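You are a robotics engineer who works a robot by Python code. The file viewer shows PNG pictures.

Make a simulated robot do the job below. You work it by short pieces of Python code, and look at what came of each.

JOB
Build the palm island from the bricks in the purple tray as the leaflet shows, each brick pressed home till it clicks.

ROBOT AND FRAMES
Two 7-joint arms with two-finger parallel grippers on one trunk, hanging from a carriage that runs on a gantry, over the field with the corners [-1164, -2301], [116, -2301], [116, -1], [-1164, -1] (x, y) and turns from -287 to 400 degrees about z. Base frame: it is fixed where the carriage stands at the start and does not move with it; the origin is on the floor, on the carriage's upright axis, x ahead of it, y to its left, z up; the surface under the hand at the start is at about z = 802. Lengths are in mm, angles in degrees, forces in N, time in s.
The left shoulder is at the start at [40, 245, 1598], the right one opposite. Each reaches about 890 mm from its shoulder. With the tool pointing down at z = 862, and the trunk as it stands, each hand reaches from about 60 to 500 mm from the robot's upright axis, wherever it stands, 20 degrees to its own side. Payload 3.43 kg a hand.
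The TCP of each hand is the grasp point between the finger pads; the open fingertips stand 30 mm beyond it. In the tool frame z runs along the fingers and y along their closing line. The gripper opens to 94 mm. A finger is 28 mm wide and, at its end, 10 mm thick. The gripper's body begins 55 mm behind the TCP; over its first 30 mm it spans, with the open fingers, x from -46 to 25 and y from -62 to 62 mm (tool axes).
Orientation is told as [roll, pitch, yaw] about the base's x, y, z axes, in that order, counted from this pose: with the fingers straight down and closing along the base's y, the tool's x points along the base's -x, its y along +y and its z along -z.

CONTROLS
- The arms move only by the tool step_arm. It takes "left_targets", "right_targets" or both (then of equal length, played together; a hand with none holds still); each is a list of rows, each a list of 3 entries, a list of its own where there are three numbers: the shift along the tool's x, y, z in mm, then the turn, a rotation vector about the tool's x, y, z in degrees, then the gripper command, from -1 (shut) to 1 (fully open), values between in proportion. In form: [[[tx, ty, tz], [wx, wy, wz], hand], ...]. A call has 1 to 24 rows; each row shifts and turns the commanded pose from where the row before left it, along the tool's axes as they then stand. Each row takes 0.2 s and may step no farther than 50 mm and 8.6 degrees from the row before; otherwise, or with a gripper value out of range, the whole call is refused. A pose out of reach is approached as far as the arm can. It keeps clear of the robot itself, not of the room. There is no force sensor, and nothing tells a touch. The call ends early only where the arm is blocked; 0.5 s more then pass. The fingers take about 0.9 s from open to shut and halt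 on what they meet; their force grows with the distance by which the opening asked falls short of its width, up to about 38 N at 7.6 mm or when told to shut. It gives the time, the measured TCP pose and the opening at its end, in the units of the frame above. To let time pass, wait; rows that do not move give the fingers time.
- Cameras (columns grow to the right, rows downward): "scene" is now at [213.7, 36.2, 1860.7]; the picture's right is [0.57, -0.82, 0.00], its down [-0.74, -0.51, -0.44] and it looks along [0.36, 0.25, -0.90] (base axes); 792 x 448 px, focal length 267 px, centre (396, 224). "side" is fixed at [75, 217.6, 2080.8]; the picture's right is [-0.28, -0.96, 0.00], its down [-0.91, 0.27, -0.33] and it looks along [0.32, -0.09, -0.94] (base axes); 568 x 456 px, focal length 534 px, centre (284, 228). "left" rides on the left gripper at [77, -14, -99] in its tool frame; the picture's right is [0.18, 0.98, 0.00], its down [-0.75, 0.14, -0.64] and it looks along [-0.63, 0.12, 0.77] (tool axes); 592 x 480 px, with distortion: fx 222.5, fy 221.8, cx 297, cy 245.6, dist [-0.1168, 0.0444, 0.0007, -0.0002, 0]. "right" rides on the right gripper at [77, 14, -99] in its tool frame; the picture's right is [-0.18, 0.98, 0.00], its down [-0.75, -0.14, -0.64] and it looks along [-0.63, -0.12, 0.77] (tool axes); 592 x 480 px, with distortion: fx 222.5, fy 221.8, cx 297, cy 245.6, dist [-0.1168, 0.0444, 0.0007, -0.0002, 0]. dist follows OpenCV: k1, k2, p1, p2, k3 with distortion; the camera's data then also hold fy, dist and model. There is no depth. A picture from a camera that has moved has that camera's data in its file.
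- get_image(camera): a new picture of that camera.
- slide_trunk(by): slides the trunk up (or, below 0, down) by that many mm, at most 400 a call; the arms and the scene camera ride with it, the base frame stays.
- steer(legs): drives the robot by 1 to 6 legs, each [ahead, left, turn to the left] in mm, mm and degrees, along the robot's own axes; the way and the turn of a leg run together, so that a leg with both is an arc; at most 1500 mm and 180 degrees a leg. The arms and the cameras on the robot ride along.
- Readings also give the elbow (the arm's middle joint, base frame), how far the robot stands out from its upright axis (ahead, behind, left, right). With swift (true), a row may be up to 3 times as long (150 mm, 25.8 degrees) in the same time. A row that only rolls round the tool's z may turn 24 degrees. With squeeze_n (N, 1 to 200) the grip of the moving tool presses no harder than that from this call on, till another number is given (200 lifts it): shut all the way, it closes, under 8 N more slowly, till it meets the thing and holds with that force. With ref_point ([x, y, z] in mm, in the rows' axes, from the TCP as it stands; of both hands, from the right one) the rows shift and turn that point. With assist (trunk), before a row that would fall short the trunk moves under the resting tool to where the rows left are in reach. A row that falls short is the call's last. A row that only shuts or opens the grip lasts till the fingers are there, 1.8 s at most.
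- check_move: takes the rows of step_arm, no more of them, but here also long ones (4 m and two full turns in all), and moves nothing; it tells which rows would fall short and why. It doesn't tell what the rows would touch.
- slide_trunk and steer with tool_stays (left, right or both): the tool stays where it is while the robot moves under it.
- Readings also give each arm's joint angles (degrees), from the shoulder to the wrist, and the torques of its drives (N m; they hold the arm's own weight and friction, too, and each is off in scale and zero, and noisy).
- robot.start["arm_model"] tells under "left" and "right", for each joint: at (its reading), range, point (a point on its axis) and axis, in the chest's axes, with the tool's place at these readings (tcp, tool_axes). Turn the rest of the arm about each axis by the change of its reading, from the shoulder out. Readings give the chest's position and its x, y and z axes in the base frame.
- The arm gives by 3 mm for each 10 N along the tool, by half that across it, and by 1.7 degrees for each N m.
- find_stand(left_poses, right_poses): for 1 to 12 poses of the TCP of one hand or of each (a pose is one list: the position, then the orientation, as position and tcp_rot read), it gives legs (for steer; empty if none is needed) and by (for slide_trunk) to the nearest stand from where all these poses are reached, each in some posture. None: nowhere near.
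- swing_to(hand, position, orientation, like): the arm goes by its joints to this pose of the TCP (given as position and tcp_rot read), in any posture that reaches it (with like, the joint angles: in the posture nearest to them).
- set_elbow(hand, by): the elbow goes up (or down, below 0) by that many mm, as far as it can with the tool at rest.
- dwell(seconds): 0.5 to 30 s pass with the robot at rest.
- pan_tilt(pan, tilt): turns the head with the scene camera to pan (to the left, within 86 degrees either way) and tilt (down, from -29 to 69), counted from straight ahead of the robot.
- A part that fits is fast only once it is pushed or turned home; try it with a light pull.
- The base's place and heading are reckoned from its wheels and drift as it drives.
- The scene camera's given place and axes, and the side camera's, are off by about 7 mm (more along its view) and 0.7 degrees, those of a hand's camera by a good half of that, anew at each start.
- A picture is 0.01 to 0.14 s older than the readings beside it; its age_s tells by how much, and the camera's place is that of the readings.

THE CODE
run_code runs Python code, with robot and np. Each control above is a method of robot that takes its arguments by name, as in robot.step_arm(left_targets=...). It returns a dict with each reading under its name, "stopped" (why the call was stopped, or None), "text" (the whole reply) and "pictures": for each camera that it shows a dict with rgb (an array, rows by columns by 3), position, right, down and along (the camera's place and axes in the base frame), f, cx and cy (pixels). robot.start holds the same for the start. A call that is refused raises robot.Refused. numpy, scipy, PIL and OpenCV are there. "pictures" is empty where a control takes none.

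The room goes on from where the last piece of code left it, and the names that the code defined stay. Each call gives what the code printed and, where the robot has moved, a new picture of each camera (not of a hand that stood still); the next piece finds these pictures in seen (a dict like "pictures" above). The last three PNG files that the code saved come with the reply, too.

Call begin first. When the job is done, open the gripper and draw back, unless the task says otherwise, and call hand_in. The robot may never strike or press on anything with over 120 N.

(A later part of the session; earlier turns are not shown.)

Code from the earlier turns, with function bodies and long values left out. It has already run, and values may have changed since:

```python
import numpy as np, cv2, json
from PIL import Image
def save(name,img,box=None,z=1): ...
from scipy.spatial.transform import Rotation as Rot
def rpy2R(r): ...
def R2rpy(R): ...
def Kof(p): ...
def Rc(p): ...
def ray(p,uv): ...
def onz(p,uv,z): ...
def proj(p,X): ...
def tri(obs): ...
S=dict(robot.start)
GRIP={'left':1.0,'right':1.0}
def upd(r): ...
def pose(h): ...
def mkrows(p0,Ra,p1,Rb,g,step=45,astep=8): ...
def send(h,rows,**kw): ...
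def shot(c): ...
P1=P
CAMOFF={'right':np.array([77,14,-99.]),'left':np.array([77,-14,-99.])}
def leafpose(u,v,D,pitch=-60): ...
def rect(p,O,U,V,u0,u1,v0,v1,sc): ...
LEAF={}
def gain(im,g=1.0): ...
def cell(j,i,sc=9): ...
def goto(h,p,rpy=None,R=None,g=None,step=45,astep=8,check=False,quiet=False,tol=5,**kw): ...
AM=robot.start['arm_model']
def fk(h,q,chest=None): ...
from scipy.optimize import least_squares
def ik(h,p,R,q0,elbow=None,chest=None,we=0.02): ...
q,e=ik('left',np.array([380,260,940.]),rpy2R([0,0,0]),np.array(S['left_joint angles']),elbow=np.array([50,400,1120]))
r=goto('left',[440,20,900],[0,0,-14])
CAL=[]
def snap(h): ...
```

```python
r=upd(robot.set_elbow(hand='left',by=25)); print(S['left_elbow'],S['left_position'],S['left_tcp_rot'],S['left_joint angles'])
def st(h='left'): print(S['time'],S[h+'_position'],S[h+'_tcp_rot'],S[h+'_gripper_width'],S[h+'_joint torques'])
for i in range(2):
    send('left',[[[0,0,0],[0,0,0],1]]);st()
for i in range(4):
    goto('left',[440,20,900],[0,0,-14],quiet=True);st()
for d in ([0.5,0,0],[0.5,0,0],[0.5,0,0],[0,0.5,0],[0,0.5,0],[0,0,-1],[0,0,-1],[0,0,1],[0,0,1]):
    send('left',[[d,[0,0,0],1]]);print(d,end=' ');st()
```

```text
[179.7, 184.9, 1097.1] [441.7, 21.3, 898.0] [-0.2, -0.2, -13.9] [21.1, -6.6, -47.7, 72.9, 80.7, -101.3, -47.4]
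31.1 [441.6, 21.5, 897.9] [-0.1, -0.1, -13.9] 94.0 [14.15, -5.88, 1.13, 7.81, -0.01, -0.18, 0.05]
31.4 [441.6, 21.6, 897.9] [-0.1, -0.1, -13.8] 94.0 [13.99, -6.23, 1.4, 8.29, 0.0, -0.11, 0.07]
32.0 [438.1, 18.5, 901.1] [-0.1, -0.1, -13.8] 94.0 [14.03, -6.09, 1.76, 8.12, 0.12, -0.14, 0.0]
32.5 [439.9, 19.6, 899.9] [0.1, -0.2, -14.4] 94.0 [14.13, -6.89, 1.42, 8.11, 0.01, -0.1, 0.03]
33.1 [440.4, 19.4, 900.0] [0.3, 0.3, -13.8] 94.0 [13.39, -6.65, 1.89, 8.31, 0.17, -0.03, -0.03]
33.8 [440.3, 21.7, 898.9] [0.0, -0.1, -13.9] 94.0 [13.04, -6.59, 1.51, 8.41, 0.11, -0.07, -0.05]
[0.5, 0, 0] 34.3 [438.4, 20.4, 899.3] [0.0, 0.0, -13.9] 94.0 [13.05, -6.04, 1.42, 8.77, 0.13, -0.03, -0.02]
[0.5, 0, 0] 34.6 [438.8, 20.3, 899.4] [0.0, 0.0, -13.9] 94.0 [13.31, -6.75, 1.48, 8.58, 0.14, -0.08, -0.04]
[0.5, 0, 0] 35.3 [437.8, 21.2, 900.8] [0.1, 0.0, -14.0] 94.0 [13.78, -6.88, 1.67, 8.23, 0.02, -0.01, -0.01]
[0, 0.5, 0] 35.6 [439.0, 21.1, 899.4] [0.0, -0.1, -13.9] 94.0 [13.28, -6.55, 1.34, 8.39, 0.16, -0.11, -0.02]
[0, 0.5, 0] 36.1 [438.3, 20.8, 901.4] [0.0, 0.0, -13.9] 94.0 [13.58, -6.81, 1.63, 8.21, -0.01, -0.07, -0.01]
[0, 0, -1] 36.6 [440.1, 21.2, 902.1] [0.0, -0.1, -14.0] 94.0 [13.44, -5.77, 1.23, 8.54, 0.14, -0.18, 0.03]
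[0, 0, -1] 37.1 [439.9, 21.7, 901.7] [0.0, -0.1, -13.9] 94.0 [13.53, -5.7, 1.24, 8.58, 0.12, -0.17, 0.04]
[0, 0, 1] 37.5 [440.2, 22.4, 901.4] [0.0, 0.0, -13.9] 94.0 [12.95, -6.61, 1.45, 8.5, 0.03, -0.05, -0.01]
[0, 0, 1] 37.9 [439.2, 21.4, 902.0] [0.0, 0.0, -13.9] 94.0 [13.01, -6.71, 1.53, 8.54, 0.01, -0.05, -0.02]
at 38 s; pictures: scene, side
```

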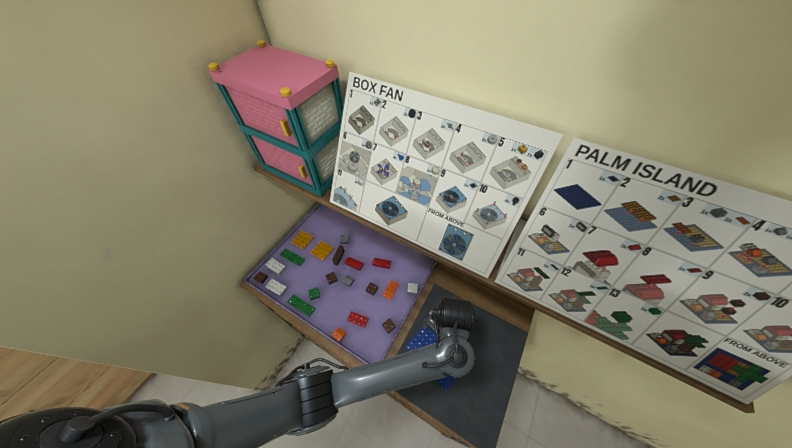

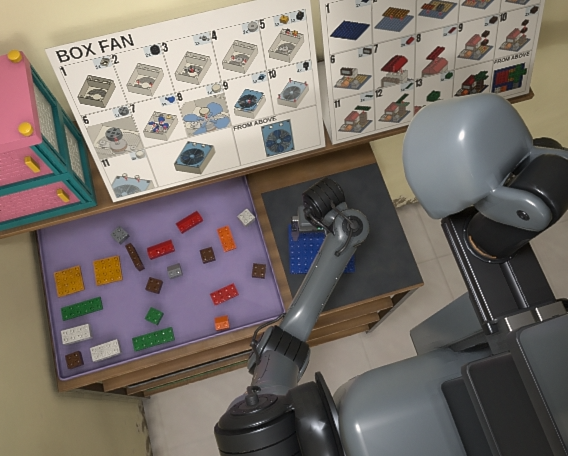

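```python
CMD={'left':(np.array([439.3,21.3,900.3]),rpy2R([0,0,-13.95])),'right':pose('right')}
def sync(h): CMD[h]=pose(h)
def go(h,p=None,rpy=None,R=None,g=None,step=45,astep=8,check=False,quiet=False,tol=5,hold=0,**kw):
    p0,Ra=CMD[h]
    p=p0.copy() if p is None else np.array(p,float)
    Rb=R if R is not None else (Ra if rpy is None else rpy2R(rpy))
    gg=GRIP[h] if g is None else g
    rows=mkrows(p0,Ra,p,Rb,gg,step,astep)+[[[0,0,0],[0,0,0],float(gg)]]*hold
    if check:
        r=robot.check_move(**{h+'_targets':rows[:24]}); print(r['text']); return r
    GRIP[h]=gg
    r=send(h,rows,**kw)
    CMD[h]=(p,Rb)
    p1,R1=pose(h); ea=np.degrees(Rot.from_matrix(R1.T@Rb).magnitude())
    if not quiet: print(h,S[h+'_position'],S[h+'_tcp_rot'],S[h+'_gripper_width'],'err',p1-p)
    if 'out of reach' in r['text'] or r.get('stopped') or np.linalg.norm(p1-p)>tol or ea>4:
        print(r['text']); sync(h); raise RuntimeError('short of target')
    return r
def snap(h):
    p=shot(h); p=dict(p); p['tcp'],p['R']=pose(h); p['hand']=h; p['q']=list(S[h+'_joint angles']); p['w']=S[h+'_gripper_width']
    p['cp'],p['cR']=CMD[h][0].copy(),CMD[h][1].copy(); p['chest']=np.array(S['chest position']); return p
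CAL=[]
PC=np.array([419,14.])
def calpose(yaw,z,pitch=0,roll=0,ahead=35,side=0):
    R=Rot.from_euler('z',yaw,degrees=True).as_matrix()@rpy2R([roll,pitch,0])
    d=R@np.array([-0.22,0.05,0.97]); t=(z+99-810)/-d[2]
    cam=np.array([PC[0],PC[1],810])-d*t
    return cam-R@CAMOFF['left'],R
for a in [(-14,880),(-14,925),(-14,865),(-50,880),(-80,880),(-104,880),(-104,915)]:
    p,R=calpose(*a); go('left',p,R=R,hold=1); CAL.append(snap('left')); print(S['left_joint angles'],S['left_elbow'])
save('a.png',CAL[2]['rgb'],(120,0,480,290),4)
```

```text
left [457.6, 10.8, 879.5] [0.0, 0.1, -14.3] 94.0 err [-0.2   1.02 -0.5 ]
[14.9, -8.4, -35.3, 75.7, 35.5, -93.4, -13.7] [151.2, 178.6, 1083.5]
left [447.2, 11.5, 924.8] [0.0, 0.0, -14.3] 94.0 err [-0.14  1.51 -0.2 ]
[14.6, -4.5, -38.0, 86.1, 28.2, -101.7, -4.1] [149.4, 198.7, 1079.1]
left [460.4, 9.8, 865.1] [0.0, 0.2, -14.3] 94.0 err [-0.89  0.1   0.1 ]
[14.2, -8.9, -32.4, 73.8, 25.7, -90.7, -6.6] [145.8, 174.8, 1082.7]
left [446.6, -11.7, 879.6] [0.0, -0.2, -50.1] 94.0 err [-1.31  0.52 -0.4 ]
[12.9, -8.1, -33.3, 78.2, 9.5, -93.1, -25.5] [138.6, 178.3, 1076.7]
left [429.3, -22.9, 879.8] [0.2, -0.1, -80.1] 94.0 err [-1.62  0.26 -0.2 ]
[11.3, -7.7, -32.9, 80.2, -4.3, -93.7, -42.1] [129.3, 182.5, 1078.8]
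left [414.6, -24.4, 880.2] [0.1, -0.4, -104.3] 94.0 err [-0.18  0.4   0.2 ]
[9.4, -7.6, -31.1, 82.4, -16.0, -94.4, -56.5] [119.2, 185.2, 1073.5]
left [413.8, -17.2, 914.9] [-0.1, -0.3, -104.0] 94.0 err [-1.15 -0.54 -0.1 ]
[8.2, -8.4, -28.8, 88.5, -16.9, -100.2, -57.6] [113.5, 182.1, 1071.6]
at 46 s; pictures: scene, left, side, a.png
```

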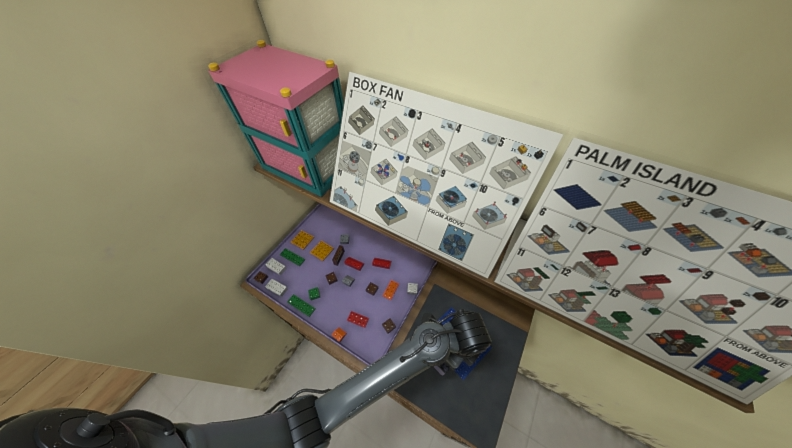

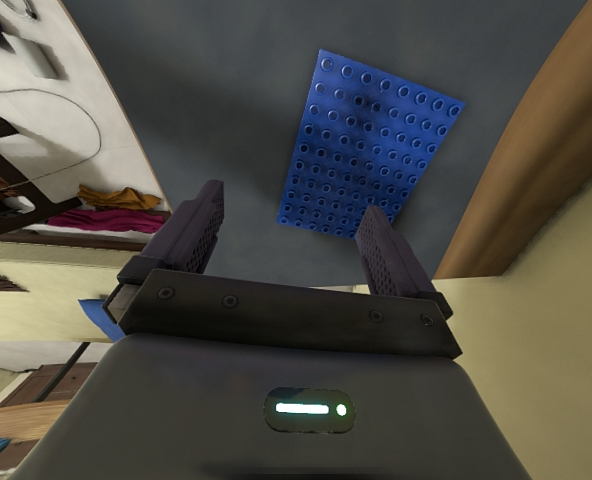

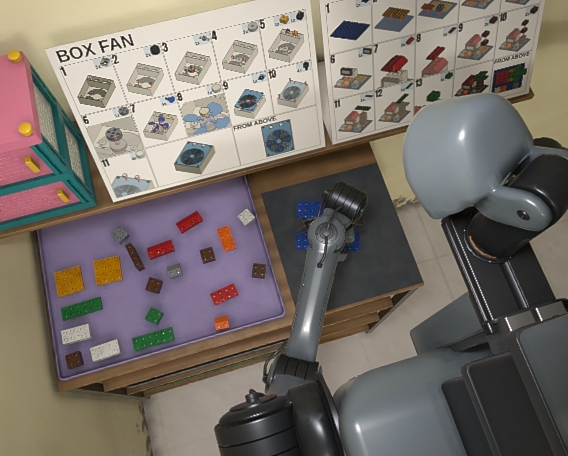

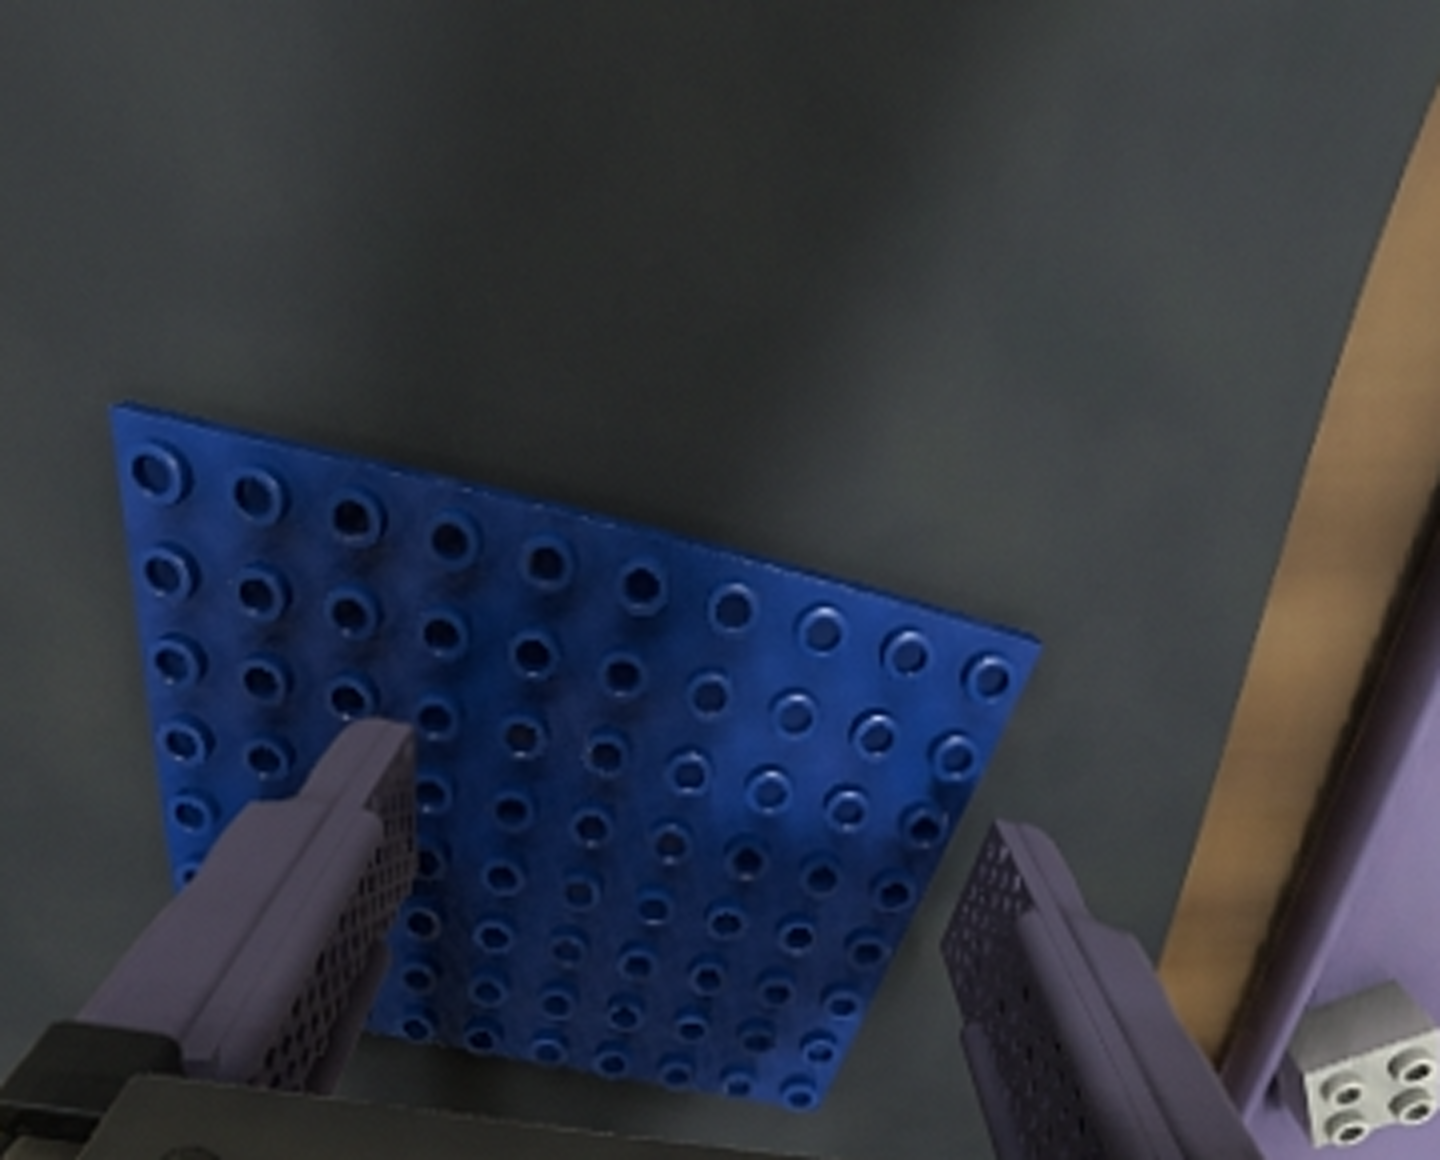

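```python
ims=[]
for p in CAL:
    im=rect(p,np.array([0,0,808.]),np.array([0,-1.,0]),np.array([1.,0,0]),-150,150,300,600,1.2)
    ims.append(im); print(p['position'],p['tcp'],p['age_s'])
ims.append(np.zeros_like(ims[0]))
save('a.png',np.vstack([np.hstack(ims[:4]),np.hstack(ims[4:8])]))
save('b.png',np.vstack([np.hstack([p['rgb'][:300] for p in CAL[:2]]),np.hstack([p['rgb'][:300] for p in CAL[2:4]]),np.hstack([p['rgb'][:300] for p in CAL[4:6]])]))
save('c.png',seen['side']['rgb'],(250,150,430,320),5)
```

```text
[380.   15.7 979.6] [457.6  10.8 879.5] 0.035
[ 368.5   16.1 1024.4] [447.2  11.5 924.8] 0.033
[382.   15.8 963.3] [460.4   9.8 865.1] 0.043
[386.   38.7 978.4] [446.6 -11.7 879.6] 0.038
[402.7  52.2 978. ] [429.3 -22.9 879.8] 0.033
[419.9  55.3 979.4] [414.6 -24.4 880.2] 0.045
[ 421.1   62.4 1013.6] [413.8 -17.2 914.9] 0.024
at 46 s; pictures: a.png, b.png, c.png
```

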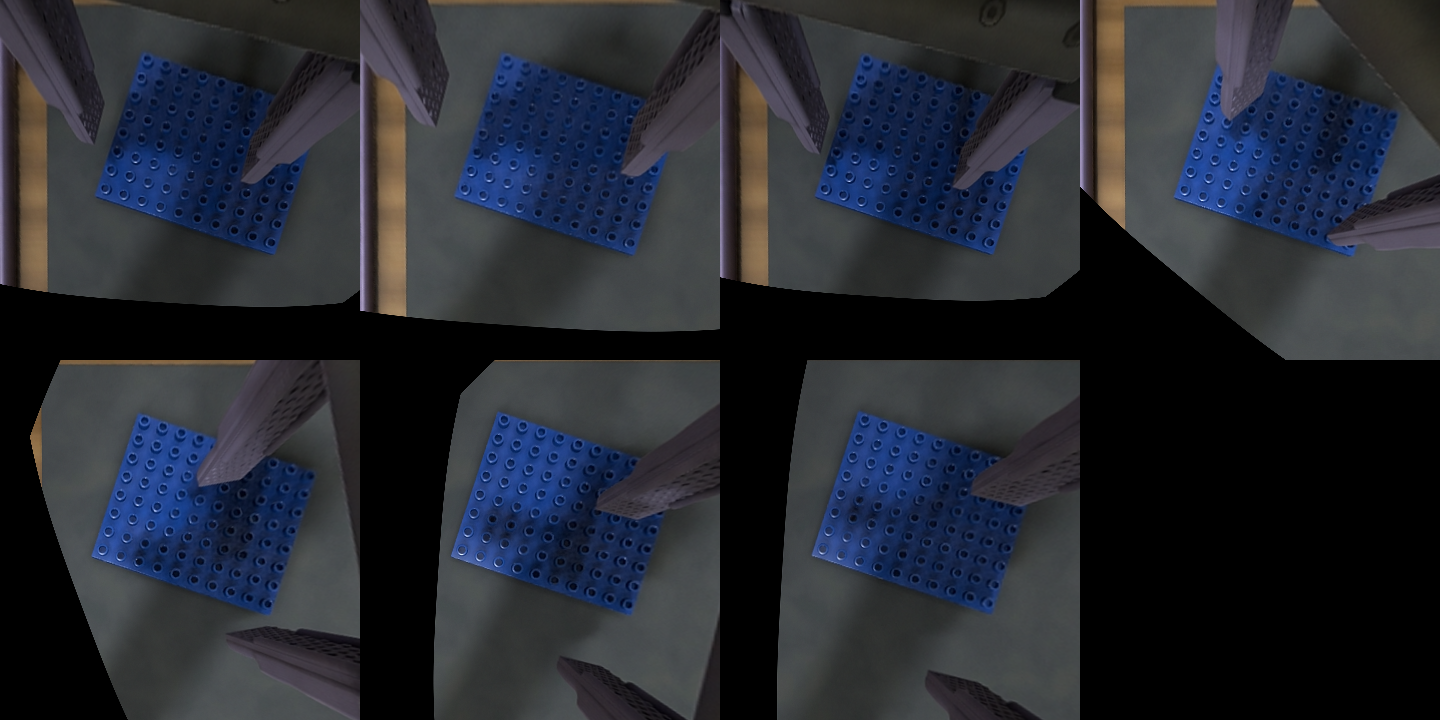

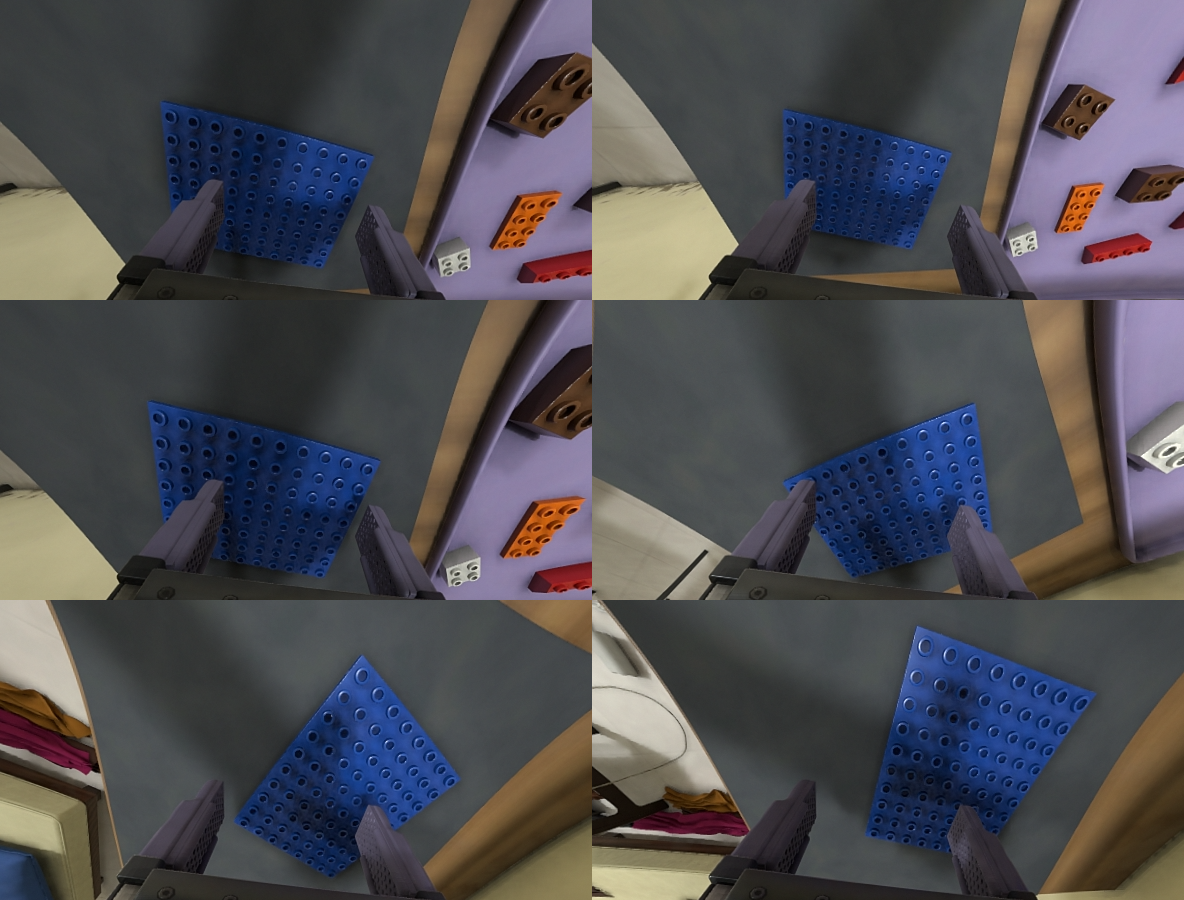

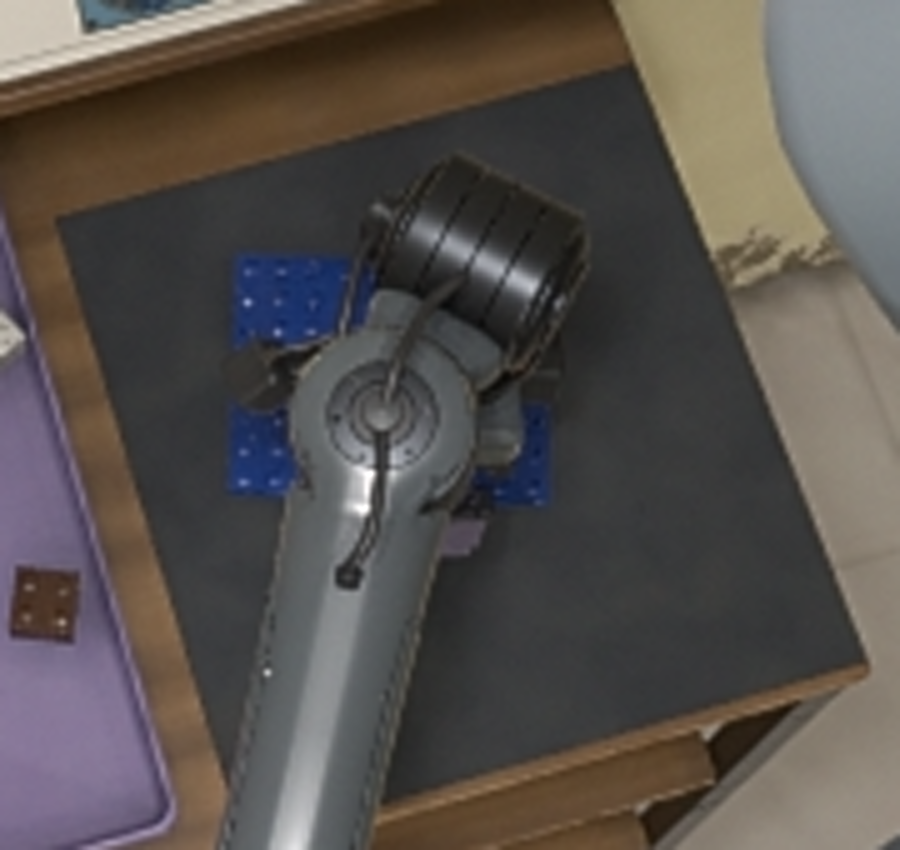

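```python
qa=np.array([21.1,-6.6,-47.7,72.9,80.7,-101.3,-47.4]);qb=np.array(CAL[0]['q'])
for t in np.linspace(0,1,6):
    x,R,_,_=fk('left',qa+(qb-qa)*t);print(t,x,R2rpy(R))
PC=np.array([445,-15.])
for a in [(-60,900,0,0),(-18,900,0,15),(-18,900,0,-15),(-18,900,-15,0),(20,890,0,0),(50,890,0,0),(72,890,0,0)]:
    p,R=calpose(*a); print(p)
    go('left',p,R=R,hold=1); CAL.append(snap('left')); print(S['left_joint angles'],S['left_elbow'])
```

```text
0.0 [440.91  19.65 898.67] [ -0.07  -0.18 -13.95]
0.2 [445.06  19.38 895.47] [  0.38   0.57 -14.02]
0.4 [449.1   18.22 891.87] [  0.65   0.93 -14.12]
0.6000000000000001 [452.75  16.17 887.96] [  0.71   0.94 -14.22]
0.8 [455.74  13.23 883.81] [  0.49   0.65 -14.3 ]
1.0 [457.81   9.48 879.55] [ -0.01   0.13 -14.35]
[465.75 -42.43 900.  ]
left [439.4, -28.6, 909.1] [-0.2, -0.2, -83.4] 94.0 err [-26.35  13.83   9.1 ]
time: 47.3
left_position: [439.4, -28.6, 909.1]
left_tcp_rot: [-0.2, -0.2, -83.4]
left_gripper_width: 94.0
left_joint angles: [12.7, -9.5, -31.1, 81.8, -7.6, -97.7, -43.6]
left_joint torques: [12.71, -7.59, -0.07, 9.6, -0.03, -0.07, -0.05]
left_elbow: [140.1, 174.0, 1082.5]
left hand out of reach, approached as far as the arm can: row 4 (row 4: the arm would meet the robot's body; short by 10.0 mm and 7.0 degrees)
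right_position: [300.9, -298.6, 1002.1]
right_tcp_rot: [0.2, 0.3, 0.1]
right_gripper_width: 94.0
right_joint angles: [50.7, 67.3, -73.2, 129.4, -83.4, -23.4, 148.4]
right_joint torques: [10.78, 6.21, 7.8, 2.72, -0.01, 0.05, -0.12]
right_elbow: [167.6, -548.2, 1305.2]
left joints allow a turn about the tool's z of: [0.0, -110.0]
trunk travel left (down, up): [-551.0, 230.0]
robot x, y, heading: [1.8, -1.7, 0.1]
stands out: [502.0, 94.0, 312.0, 620.0]
chest position: [0.3, -1.5, 1398.0]
chest axes: [[1.0, 0.0, 0.0001], [0.0, 1.0, 0.0], [-0.0001, 0.0, 1.0]]
head pan, tilt: [29.9, 55.1]
Traceback (most recent call last):
  File "code20", line 8, in <module>
    go('left',p,R=R,hold=1); CAL.append(snap('left')); print(S['left_joint angles'],S['left_elbow'])
    ~~^^^^^^^^^^^^^^^^^^^^^
  File "code18", line 18, in go
    print(r['text']); sync(h); raise RuntimeError('short of target')
                               ^^^^^^^^^^^^^^^^^^^^^^^^^^^^^^^^^^^^^
RuntimeError: short of target
at 47 s; pictures: scene, left, side
```

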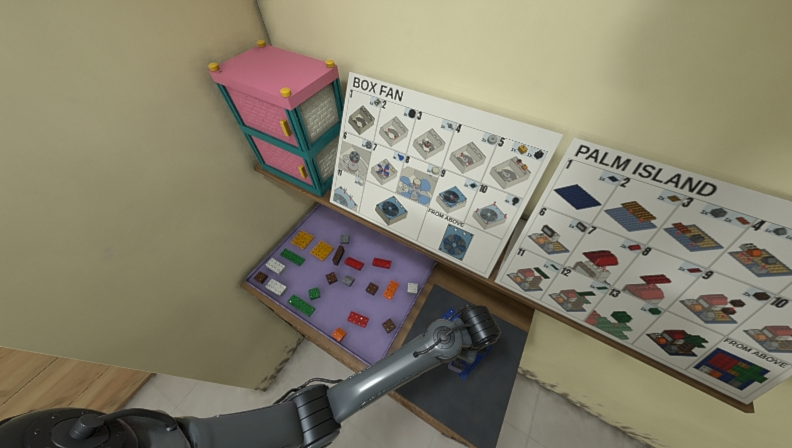

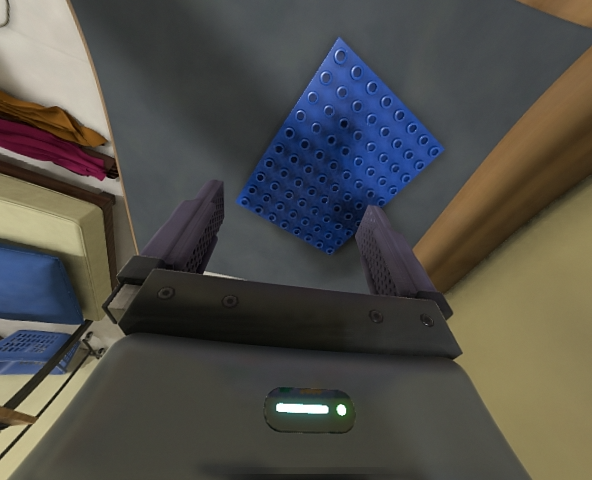

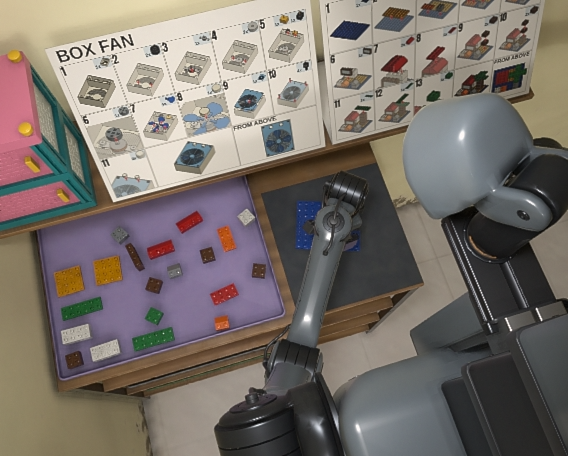

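```python
src=r'''
import numpy as np, cv2
from scipy.spatial.transform import Rotation as Rot
from scipy.spatial import ConvexHull
from scipy.optimize import least_squares
from scipy.ndimage import map_coordinates, gaussian_filter
PITCH=16.0; HP=6.4; HB=19.2; HS=4.0; RO=4.7; RI=3.0; GAP=0.1
def T_(R=np.eye(3),t=(0,0,0)):
    T=np.eye(4);T[:3,:3]=R;T[:3,3]=t;return T
def Tz(x,y,z,yaw): return T_(Rot.from_euler('z',yaw,degrees=True).as_matrix(),(x,y,z))
def T6(v): return T_(Rot.from_rotvec(np.array(v[3:6]),degrees=True).as_matrix(),v[:3])
def v6(T): return np.r_[T[:3,3],Rot.from_matrix(T[:3,:3]).as_rotvec(degrees=True)]
def ap(T,X): return np.asarray(X)@T[:3,:3].T+T[:3,3]
inv=np.linalg.inv
def yawof(T): return np.degrees(np.arctan2(T[1,0],T[0,0]))
def planes(V):
    e=ConvexHull(V).equations; return np.unique(np.round(e,5),axis=0)
def boxV(x0,x1,y0,y1,z0,z1): return np.array([[x,y,z] for x in(x0,x1) for y in(y0,y1) for z in(z0,z1)],float)
class Part:
    # frame: origin at the middle of the bottom face; slope falls toward +x
    def __init__(s,nx,ny,h,slope=False,lip=None,hs=None,ro=None,ri=None,pitch=None):
        P=pitch or PITCH; s.hs=hs or HS; s.ro=ro or RO; s.ri=ri or RI
        s.nx,s.ny,s.h,s.slope=nx,ny,h,slope
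        a=nx*P/2-GAP;b=ny*P/2-GAP; s.a,s.b=a,b
        prof=[(-a,0),(a,0),(a,h),(-a,h)] if not slope else [(-a,0),(a,0),(a,lip or 4.0),(0,h),(-a,h)]
        s.V=np.array([[x,y,z] for x,z in prof for y in(-b,b)],float); s.pl=planes(s.V)
        seg=[]
        for i,(x,z) in enumerate(prof):
            x2,z2=prof[(i+1)%len(prof)]
            seg.append(([x,-b,z],[x,b,z]))
            for y in(-b,b): seg.append(([x,y,z],[x2,y,z2]))
        s.seg=np.array(seg,float)
        s.studs=np.array([[(i-(nx-1)/2)*P,(j-(ny-1)/2)*P,h] for i in range(1 if slope else nx) for j in range(ny)],float)
        X=[];D=[];K=[]
        for A,B in s.seg:
            L=np.linalg.norm(B-A);n=max(1,int(L/1.5));t=(np.arange(n)+.5)/n
            t=t[(t*L>1.0)&((1-t)*L>1.0)]
            k=0 if min(A[2],B[2])>0 else (1 if max(A[2],B[2])==0 else 2)
            X+=list(A+(B-A)*t[:,None]);D+=[(B-A)/L]*len(t);K+=[k]*len(t)
        th=np.arange(12)/12*2*np.pi+0.13
        for c in s.studs:
            for r,k in((s.ri,3),(s.ro,4)):
                X+=list(c+np.c_[r*np.cos(th),r*np.sin(th),np.full(12,s.hs)]);D+=list(np.c_[-np.sin(th),np.cos(th),0*th]);K+=[k]*12
        s.X,s.D,s.K=np.array(X),np.array(D),np.array(K)   # kinds: 0 top edge,1 bottom edge,2 upright,3 hole rim,4 stud rim
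def blocked(X,C,pl,eps=0.05):
    d=C-X; num=-(X@pl[:,:3].T+pl[:,3]+eps); den=d@pl[:,:3].T
    with np.errstate(divide='ignore',invalid='ignore'): t=num/den
    t0=np.where(den<0,t,-np.inf).max(1);t1=np.where(den>0,t,np.inf).min(1)
    par=((np.abs(den)<1e-12)&(num<0)).any(1)
    return (np.maximum(t0,0)<np.minimum(t1,1))&~par
def stud_blocked(X,C,part,m=0.0):
    out=np.zeros(len(X),bool); d=C-X
    low=X[:,2]<part.h+part.hs-0.05
    if not low.any() or C[2]<part.h+part.hs: return out
    Xl=X[low];dl=d[low];o=np.zeros(len(Xl),bool)
    for z in np.linspace(part.h+0.01,part.h+part.hs,4):
        t=(z-Xl[:,2])/dl[:,2];Q=Xl[:,:2]+dl[:,:2]*t[:,None]
        o|=(t>0)&(np.linalg.norm(Q[:,None]-part.studs[None,:,:2],axis=2).min(1)<part.ro+m)
    out[low]=o;return out
def fingersV(w,m=1.5):
    out=[]
    for sg in(-1,1):
        out.append(np.array([[x,sg*y,z] for (xx,y1,z) in((9+m,w/2+9+m,30+m),(14+m,w/2+12+m,0)) for x in(-xx,xx) for y in(w/2-m*0.3,y1)]))
        out.append(np.array([[x,sg*y,z] for (xx,y1,z) in((14+m,w/2+19+m,6),(19+m,w/2+24+m,-55)) for x in(-xx,xx) for y in(w/2-m*0.3,y1)]))
    out.append(boxV(-46,25+m,-80,80,-85,-48))
    return out
def pcam(p,c):
    x=c[...,0]/c[...,2];y=c[...,1]/c[...,2]
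    k1,k2,p1,p2,k3=p.get('dist',np.zeros(5));r2=x*x+y*y;f=1+k1*r2+k2*r2*r2
    xd=x*f+2*p1*x*y+p2*(r2+2*x*x);yd=y*f+p1*(r2+2*y*y)+2*p2*x*y
    return np.stack([p['f']*xd+p['cx'],p.get('fy',p['f'])*yd+p['cy']],-1)
def visible(p,part,Tco,occ=(),hulls=()):
    # Tco: object in camera frame; occ: [(part,Tc)], hulls: vertex sets in the camera frame
    C=inv(Tco)[:3,3]; X=part.X
    v=~blocked(X,C,part.pl)&~stud_blocked(X,C,part,0.6)
    Xc=ap(Tco,X)
    for q,Tq in occ:
        Ti=inv(Tq);Xq=ap(Ti,Xc);Cq=Ti[:3,3]
        v&=~blocked(Xq,Cq,q.pl,-0.6)&~stud_blocked(Xq,Cq,q,0.6)
    for V in hulls: v&=~blocked(Xc,np.zeros(3),planes(V))
    uv=pcam(p,Xc);H,W=p['rgb'].shape[:2]
    v&=(Xc[:,2]>20)&(uv[:,0]>5)&(uv[:,0]<W-6)&(uv[:,1]>4)&(uv[:,1]<H-6)&((Xc[:,0]**2+Xc[:,1]**2)<4.5*Xc[:,2]**2)
    return v
def prep(p):
    if 'F' not in p:
        f=p['rgb'].astype(np.float32); p['F']=[gaussian_filter(f[...,c],0.5) for c in range(3)]
    return p['F']
def measure(p,Xc,Dc,L=3.0,sig=None):
    uv=pcam(p,Xc);t=pcam(p,Xc+Dc*0.1)-uv;t/=np.linalg.norm(t,axis=1,keepdims=True)+1e-12;n=np.c_[-t[:,1],t[:,0]]
    ds=0.25;s=np.arange(-L-0.75,L+0.76,ds)
    Q=uv[:,None,None,:]+s[None,:,None,None]*n[:,None,None,:]+np.array([-.6,0,.6])[None,None,:,None]*t[:,None,None,:]
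    pr=np.stack([map_coordinates(F,[Q[...,1],Q[...,0]],order=1,mode='nearest').mean(2) for F in prep(p)],-1)
    g=np.linalg.norm(pr[:,4:]-pr[:,:-4],axis=2);sg=s[2:-2]
    pk=np.zeros_like(g,bool);pk[:,1:-1]=(g[:,1:-1]>=g[:,:-2])&(g[:,1:-1]>g[:,2:])
    sc=np.sqrt(g)*pk*np.exp(-0.5*(sg/(sig or L*0.7))**2)
    i=np.clip(sc.argmax(1),1,len(sg)-2);k=np.arange(len(i))
    a,b,c=g[k,i-1],g[k,i],g[k,i+1];off=sg[i]+ds*np.clip(0.5*(a-c)/(a-2*b+c-1e-9),-1,1)
    w=np.where(sc.max(1)>0,np.clip((b-2.5)/14,0,1),0)
    return uv+n*off[:,None],n,w
KW=np.array([1,0.6,0.8,0.8,0.5])
def fit(x0,items,Ls=(4,3,2,1.5,1.2),prior=None,kw=None,full=False):
    # items(x)-> list of (pic,part,Tco,occ,hulls)
    x=np.array(x0,float);kw=KW if kw is None else np.array(kw)
    for it,L in enumerate(Ls):
        ms=[]
        for p,part,Tco,occ,hulls in items(x):
            v=visible(p,part,Tco,occ() if callable(occ) else occ,hulls() if callable(hulls) else hulls)&(kw[part.K]>0)
            if L>2.6 and (v&(part.K<3)).sum()>30: v&=part.K<4
            X=part.X[v]
            if len(X)==0: ms.append((X,np.zeros((0,2)),np.zeros((0,2)),np.zeros(0),part.K[v]));continue
            m,n,w=measure(p,ap(Tco,X),part.D[v]@Tco[:3,:3].T,L);ms.append((X,m,n,w*kw[part.K[v]],part.K[v]))
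        def raw(x): return [((pcam(I[0],ap(I[2],X))-m)*n).sum(1) for I,(X,m,n,w,K) in zip(items(x),ms)]
        W=np.concatenate([m[3] for m in ms]);c=max(0.35,L*0.25)
        for k in range(4):
            r=np.concatenate(raw(x));ww=np.sqrt(W/(1+(r/c)**2))
            J=np.stack([(np.concatenate(raw(x+e*1e-3))-r)/1e-3 for e in np.eye(len(x))],1)*ww[:,None];b=r*ww
            if prior is not None:
                rp=prior(x);Jp=np.stack([(prior(x+e*1e-3)-rp)/1e-3 for e in np.eye(len(x))],1);J=np.vstack([J,Jp]);b=np.r_[b,rp]
            H=J.T@J+1e-6*np.eye(len(x));dx=-np.linalg.solve(H,J.T@b);x=x+dx
            if np.abs(dx).max()<0.005:break
    r=np.concatenate(raw(x));inl=(W*(np.abs(r)<0.6)).sum()/max(W.sum(),1e-9)
    info=dict(inl=round(float(inl),2),n=int(W.sum()),sd=np.sqrt(np.diag(inv(H)))*0.7,H=H)
    if full: info['ms']=ms;info['r']=raw(x)
    return x,info
def draw(p,lst,box=None,z=5,pad=18,gam=0.75):
    pts=[]
    for part,Tco,occ,hulls in lst:
        v=visible(p,part,Tco,occ() if callable(occ) else occ,hulls() if callable(hulls) else hulls);pts.append(pcam(p,ap(Tco,part.X[v])))
    H,W=p['rgb'].shape[:2]
    if box is None:
        A=np.vstack(pts);box=(max(0,int(A[:,0].min())-pad),max(0,int(A[:,1].min())-pad),min(W,int(A[:,0].max())+pad),min(H,int(A[:,1].max())+pad))
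    x0,y0,x1,y1=box
    im=(255*(p['rgb'][y0:y1,x0:x1]/255.)**gam).astype(np.uint8);im=cv2.resize(im,None,fx=z,fy=z,interpolation=cv2.INTER_CUBIC)
    cols=[(255,255,0),(0,255,255),(255,0,255),(0,255,0),(255,255,255)]
    for i,A in enumerate(pts):
        for u,v in A: cv2.circle(im,(int(((u-x0+.5)*z-.5)*16),int(((v-y0+.5)*z-.5)*16)),14,cols[i%5],-1,cv2.LINE_AA,4)
    return im
'''
open('vis.py','w').write(src);exec(src)
def Tcam_given(p): return T_(Rc(p),p['position'])
def Ttool(p,cmd=False): return T_(p['cR'],p['cp']) if cmd else T_(p['R'],p['tcp'])
for p in CAL[:3]: print(v6(inv(Ttool(p))@Tcam_given(p)))
def nomHE(h):
    sg=1 if h=='left' else -1
    M=np.array([[0.184*sg,0.983,0],[-0.754,0.141*sg,-0.641],[-0.630,0.118*sg,0.767]]).T;u,_,vt=np.linalg.svd(M);return T_(u@vt,CAMOFF[h])
HE={h:nomHE(h) for h in('left','right')}
print(v6(HE['left']))
def hullsof(p): return [ap(inv(HE[p['hand']]),V) for V in fingersV(p['w'])]
BASE=Part(8,10,HP)
TB=Tz(472,-23.7,802,-18.1)
def fitfree(p,part,T0,Ls=(6,4,3,2,1.5,1.2),**k):
    hl=hullsof(p)
    x,info=fit(np.zeros(6),lambda x:[(p,part,T0@T6(x),(),hl)],Ls,**k);return T0@T6(x),info
for p in CAL:
    T0=inv(Ttool(p)@HE['left'])@TB
    p['Tcb'],info=fitfree(p,BASE,T0)
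    print(v6(Ttool(p)@HE['left']@p['Tcb']),info['inl'],info['n'],info['sd'])
Image.fromarray(draw(CAL[5],[(BASE,CAL[5]['Tcb'],(),hullsof(CAL[5]))],z=5)).save('a.png')
```

```text
[ 76.58 -14.42 -99.97 -33.28 -27.66  76.  ]
[ 77.4  -14.98 -99.6  -33.24 -27.58  76.03]
[ 77.8  -13.55 -97.93 -33.31 -27.58  75.96]
[ 77.   -14.   -99.   -33.2  -27.55  75.95]
[473.07 -23.01 798.42  -0.12   0.17 -18.09] 0.9 1175 [0.05 0.03 0.08 0.1  0.09 0.04]
[473.78 -22.39 798.59  -0.04   0.27 -18.12] 0.88 1248 [0.07 0.04 0.12 0.13 0.11 0.05]
[474.19 -23.88 799.42  -0.04   0.08 -18.05] 0.91 1053 [0.05 0.03 0.07 0.09 0.1  0.04]
[472.55 -23.08 799.14   0.14   0.24 -18.15] 0.9 1200 [0.06 0.03 0.09 0.09 0.1  0.04]
[472.04 -22.51 799.45   0.22   0.01 -18.2 ] 0.88 1343 [0.05 0.03 0.08 0.08 0.08 0.03]
[473.02 -21.43 799.79   0.16  -0.21 -18.13] 0.9 1344 [0.04 0.02 0.07 0.08 0.08 0.03]
[471.67 -21.95 799.55   0.31   0.03 -18.04] 0.92 1375 [0.05 0.03 0.1  0.1  0.1  0.03]
at 47 s; pictures: a.png
```

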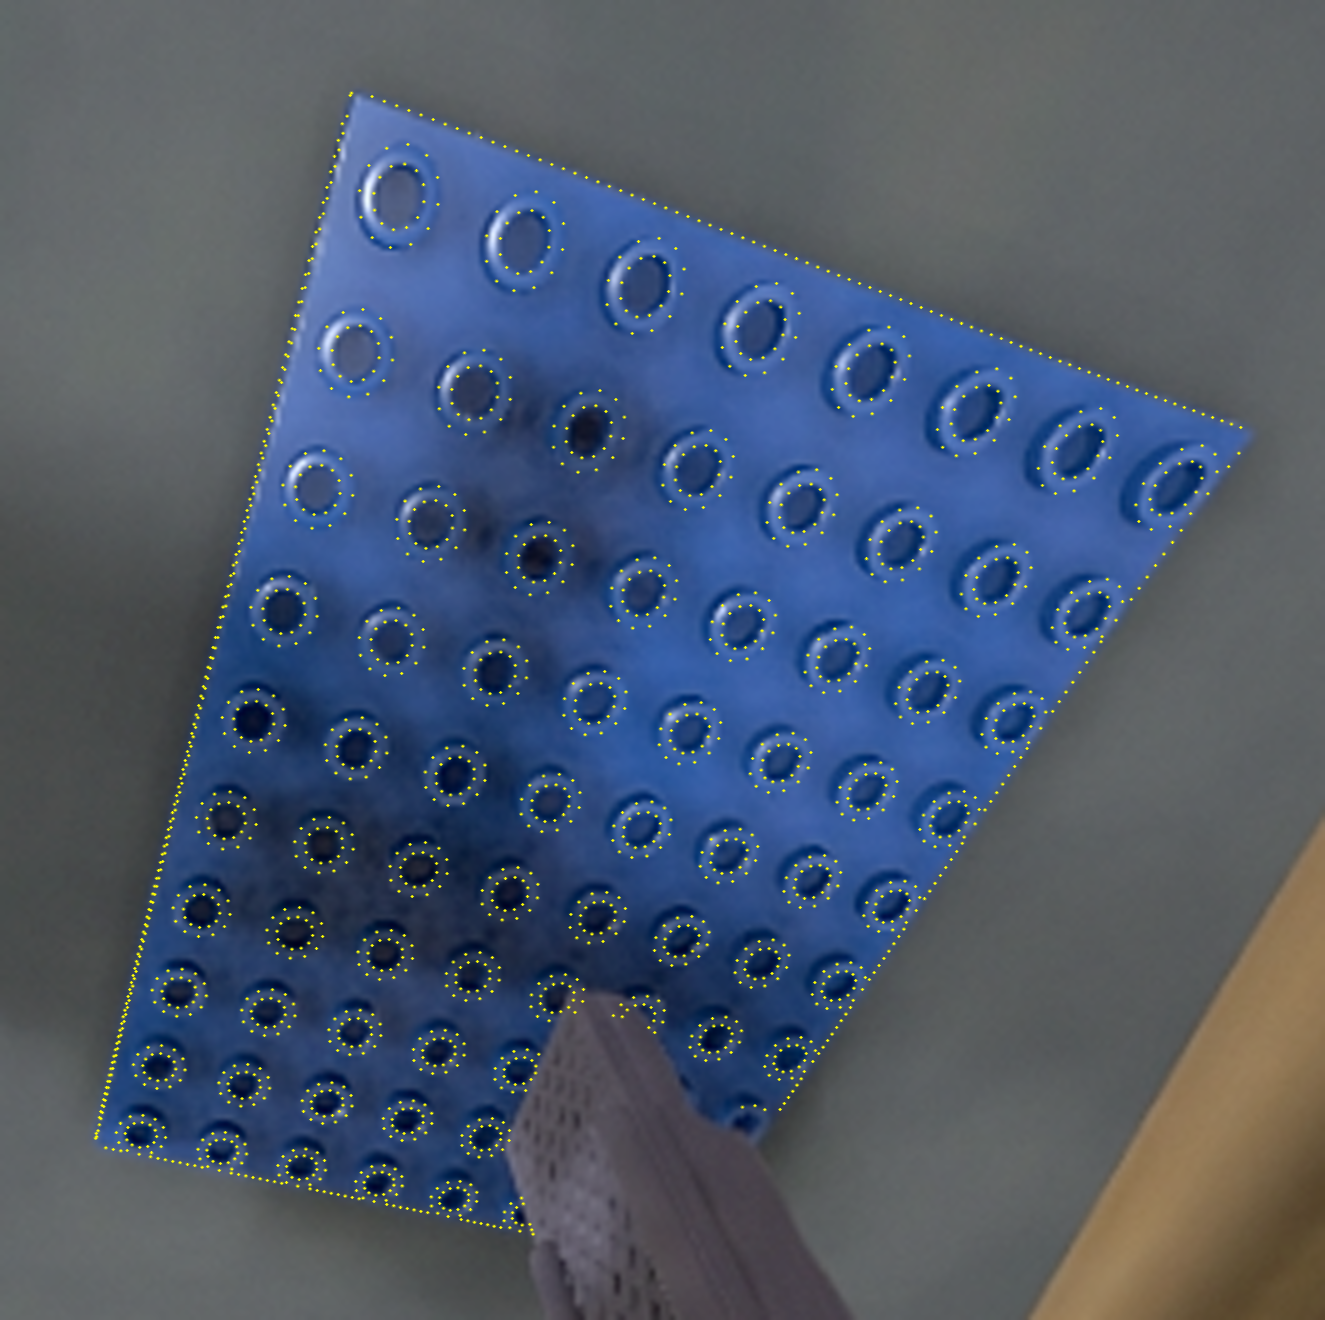

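```python
def fingersV(w,m=1.5):
    out=[]
    for sg in(-1,1):
        out.append(np.array([[x,sg*y,z] for (xx,y1,z) in((14+m,w/2+10+m,30+m),(14+m,w/2+12+m,0)) for x in(-xx,xx) for y in(w/2-m*0.3,y1)]))
        out.append(np.array([[x,sg*y,z] for (xx,y1,z) in((14+m,w/2+19+m,8),(19+m,w/2+24+m,-55)) for x in(-xx,xx) for y in(w/2-m*0.3,y1)]))
    out.append(boxV(-46,25+m,-80,80,-85,-48))
    return out
def dimfit(pics,part,key='Tcb'):
    # pose per picture + hole radius, rim radius, stud height, outline growth, bottom z
    Ts=[p[key] for p in pics]
    for it in range(3):
        ms=[]
        for p,T in zip(pics,Ts):
            if it==0: d=np.zeros(5)
            X=deform(part,d);v=visible(p,part,T,(),hullsof(p))
            m,n,w=measure(p,ap(T,X[v]),part.D[v]@T[:3,:3].T,1.3);ms.append((v,m,n,np.sqrt(w*KW[part.K[v]])))
        def f(x):
            X=deform(part,x[:5])
            return np.concatenate([((pcam(p,ap(T@T6(x[5+6*i:11+6*i]),X[v]))-m)*n).sum(1)*w for i,(p,T,(v,m,n,w)) in enumerate(zip(pics,Ts,ms))])
        r=least_squares(f,np.r_[d,np.zeros(6*len(pics))],loss='cauchy',f_scale=0.3)
        d=r.x[:5];Ts=[T@T6(r.x[5+6*i:11+6*i]) for i,T in enumerate(Ts)];print(d,r.cost)
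    return d,Ts
def deform(part,d):
    X=part.X.copy();K=part.K
    idx=np.linalg.norm(X[:,None,:2]-part.studs[None,:,:2],axis=2).argmin(1);rv=X[:,:2]-part.studs[idx,:2];rv/=np.linalg.norm(rv,axis=1,keepdims=True)
    X[K==3,:2]+=rv[K==3]*d[0];X[K==4,:2]+=rv[K==4]*d[1];X[K>=3,2]+=d[2]
    e=K<3;X[e,0]*=1+d[3]/part.a;X[e,1]*=1+d[3]/part.b;X[K==1,2]+=d[4]
    return X
d,Ts=dimfit(CAL,BASE)
def handeye(pics,Tcbs,HE0,TB0,mode,wprior=0.05):
    def tool(p):
        if mode=='cmd': return Ttool(p,True)
        if mode=='read': return Ttool(p)
        if mode=='cam': return Tcam_given(p)@inv(nomHE(p['hand']))
        if mode=='fk':
            x,R,_,_=fk(p['hand'],p['q'],p['chest']);return T_(R,x)
    def f(x,pr=True):
        H=HE0@T6(x[:6]);B=TB0@Tz(*x[6:10]);out=[]
        for p,T in zip(pics,Tcbs):
            E=v6(inv(tool(p))@B@inv(T)@inv(H));out.append(E*[1,1,1,3,3,3])
        return np.r_[np.concatenate(out),x[:6]*wprior*np.array([1,1,1,8,8,8])] if pr else np.array(out)/[1,1,1,3,3,3]
    r=least_squares(f,np.zeros(10));return HE0@T6(r.x[:6]),TB0@Tz(*r.x[6:10]),f(r.x,False)
for mode in('cmd','read','cam','fk'):
    H,B,res=handeye(CAL,Ts,nomHE('left'),TB,mode,0.15);print(mode,v6(H),v6(B),'rms',res.std(0))
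    if mode=='cmd':print(res)
```

```text
[-0.22 -0.1   0.19 -0.12  1.85] 226.28373946543792
[-0.22 -0.1   0.19 -0.12  2.13] 235.76856960846337
[-0.22 -0.1   0.2  -0.12  2.23] 237.63538468278873
cmd [ 77.82 -12.36 -99.19 -33.43 -27.78  75.86] [474.65 -22.03 800.07   0.     0.   -17.88] rms [0.52 0.29 0.31 0.1  0.25 0.13]
[[-1.04  0.3  -0.4  -0.08  0.28  0.12]
 [-0.1  -0.13 -0.43 -0.08  0.11  0.07]
 [ 0.64 -0.06 -0.02  0.01  0.37  0.16]
 [ 0.58 -0.21  0.36 -0.02 -0.2  -0.13]
 [ 0.21 -0.48  0.3  -0.12 -0.02 -0.2 ]
 [-0.2   0.24 -0.1   0.16 -0.28  0.08]
 [-0.07  0.37  0.28  0.14 -0.29 -0.1 ]]
read [ 78.18 -12.64 -98.97 -33.33 -27.75  75.95] [473.27 -21.62 799.55   0.     0.   -18.16] rms [0.49 0.5  0.4  0.11 0.07 0.06]
cam [ 76.95 -12.24 -99.07 -33.29 -27.71  75.96] [474.26 -21.83 799.76   0.     0.   -18.19] rms [0.31 0.44 0.53 0.07 0.1  0.07]
fk [ 77.66 -12.43 -99.09 -33.35 -27.66  75.82] [474.09 -22.4  799.21   0.     0.   -18.03] rms [0.47 0.38 0.35 0.09 0.06 0.07]
at 47 s; pictures: none, as the robot has not moved
```

```python
import time; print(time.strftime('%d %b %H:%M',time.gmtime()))
HE['left']=handeye(CAL,Ts,nomHE('left'),TB,'fk',0.15)[0]
HS=4.2;RO=4.6;RI=2.8;GAP=0.2
print('shelf',tri([(P1['scene'],(646,371)),(P1['right'],(85,206))]),tri([(P1['scene'],(647,365)),(P1['right'],(85,213))]))
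pp=LEAF[(2,2)]
save('a.png',P1['right']['rgb'],(70,120,330,260),4)
go('left',[400,60,915],[0,0,-60])
go('left',[370,200,920],[0,0,-10])
def turn_to(hd,x=None,y=None):
    X,Y,Hd=S['robot x, y, heading'];dx=0 if x is None else x-X;dy=0 if y is None else y-Y
    c,s_=np.cos(np.radians(Hd)),np.sin(np.radians(Hd));legs=[]
    if abs(dx)+abs(dy)>3: legs.append([float(c*dx+s_*dy),float(-s_*dx+c*dy),0])
    if abs(hd-Hd)>0.5: legs.append([0,0,float(hd-Hd)])
    if not legs: return
    r=upd(robot.steer(legs=legs)); sync('left');sync('right')
    print('stand',S['robot x, y, heading'],S['left_position'],S['left_tcp_rot']); return r
r=turn_to(-25);print(r['text'])
```

```text
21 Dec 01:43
shelf (array([ 532.66, -485.13, 1115.22]), [array([-1.5, -3. ]), array([-5.9,  0.1])]) (array([ 538.53, -482.02, 1125.1 ]), [array([0.1, 0.1]), array([ 0.2, -0. ])])
left [399.2, 58.7, 914.4] [0.1, -0.2, -60.2] 94.0 err [-0.8 -1.3 -0.6]
left [385.1, 120.2, 914.7] [0.2, -0.1, -38.5] 94.0 err [ 15.1 -79.8  -5.3]
time: 50.1
left_position: [385.1, 120.2, 914.7]
left_tcp_rot: [0.2, -0.1, -38.5]
left_gripper_width: 94.0
left_joint angles: [0.3, 7.5, -31.1, 105.4, 29.2, -103.3, -35.8]
left_joint torques: [9.13, -1.5, 1.1, 9.22, 0.03, -0.11, -0.03]
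left_elbow: [70.7, 273.5, 1059.9]
left hand out of reach, approached as far as the arm can: row 4 (row 4: the arm would meet the robot's body; short by 20.0 mm and 7.0 degrees)
right_position: [300.6, -298.7, 1002.0]
right_tcp_rot: [0.2, 0.3, 0.0]
right_gripper_width: 94.0
right_joint angles: [50.7, 67.4, -73.2, 129.4, -83.5, -23.3, 148.4]
right_joint torques: [10.86, 5.29, 7.77, 2.85, -0.03, 0.01, -0.11]
right_elbow: [167.6, -548.2, 1305.2]
left joints allow a turn about the tool's z of: [180.0, 0.0]
trunk travel left (down, up): [-551.0, 230.0]
robot x, y, heading: [1.8, -1.7, 0.1]
stands out: [436.0, 94.0, 342.0, 620.0]
chest position: [0.1, -1.5, 1397.7]
chest axes: [[1.0, 0.0, -0.0002], [0.0, 1.0, 0.0], [0.0002, 0.0, 1.0]]
head pan, tilt: [29.9, 55.1]
Traceback (most recent call last):
  File "code23", line 9, in <module>
    go('left',[370,200,920],[0,0,-10])
    ~~^^^^^^^^^^^^^^^^^^^^^^^^^^^^^^^^
  File "code18", line 18, in go
    print(r['text']); sync(h); raise RuntimeError('short of target')
                               ^^^^^^^^^^^^^^^^^^^^^^^^^^^^^^^^^^^^^
RuntimeError: short of target
at 50 s; pictures: scene, left, side, a.png
```

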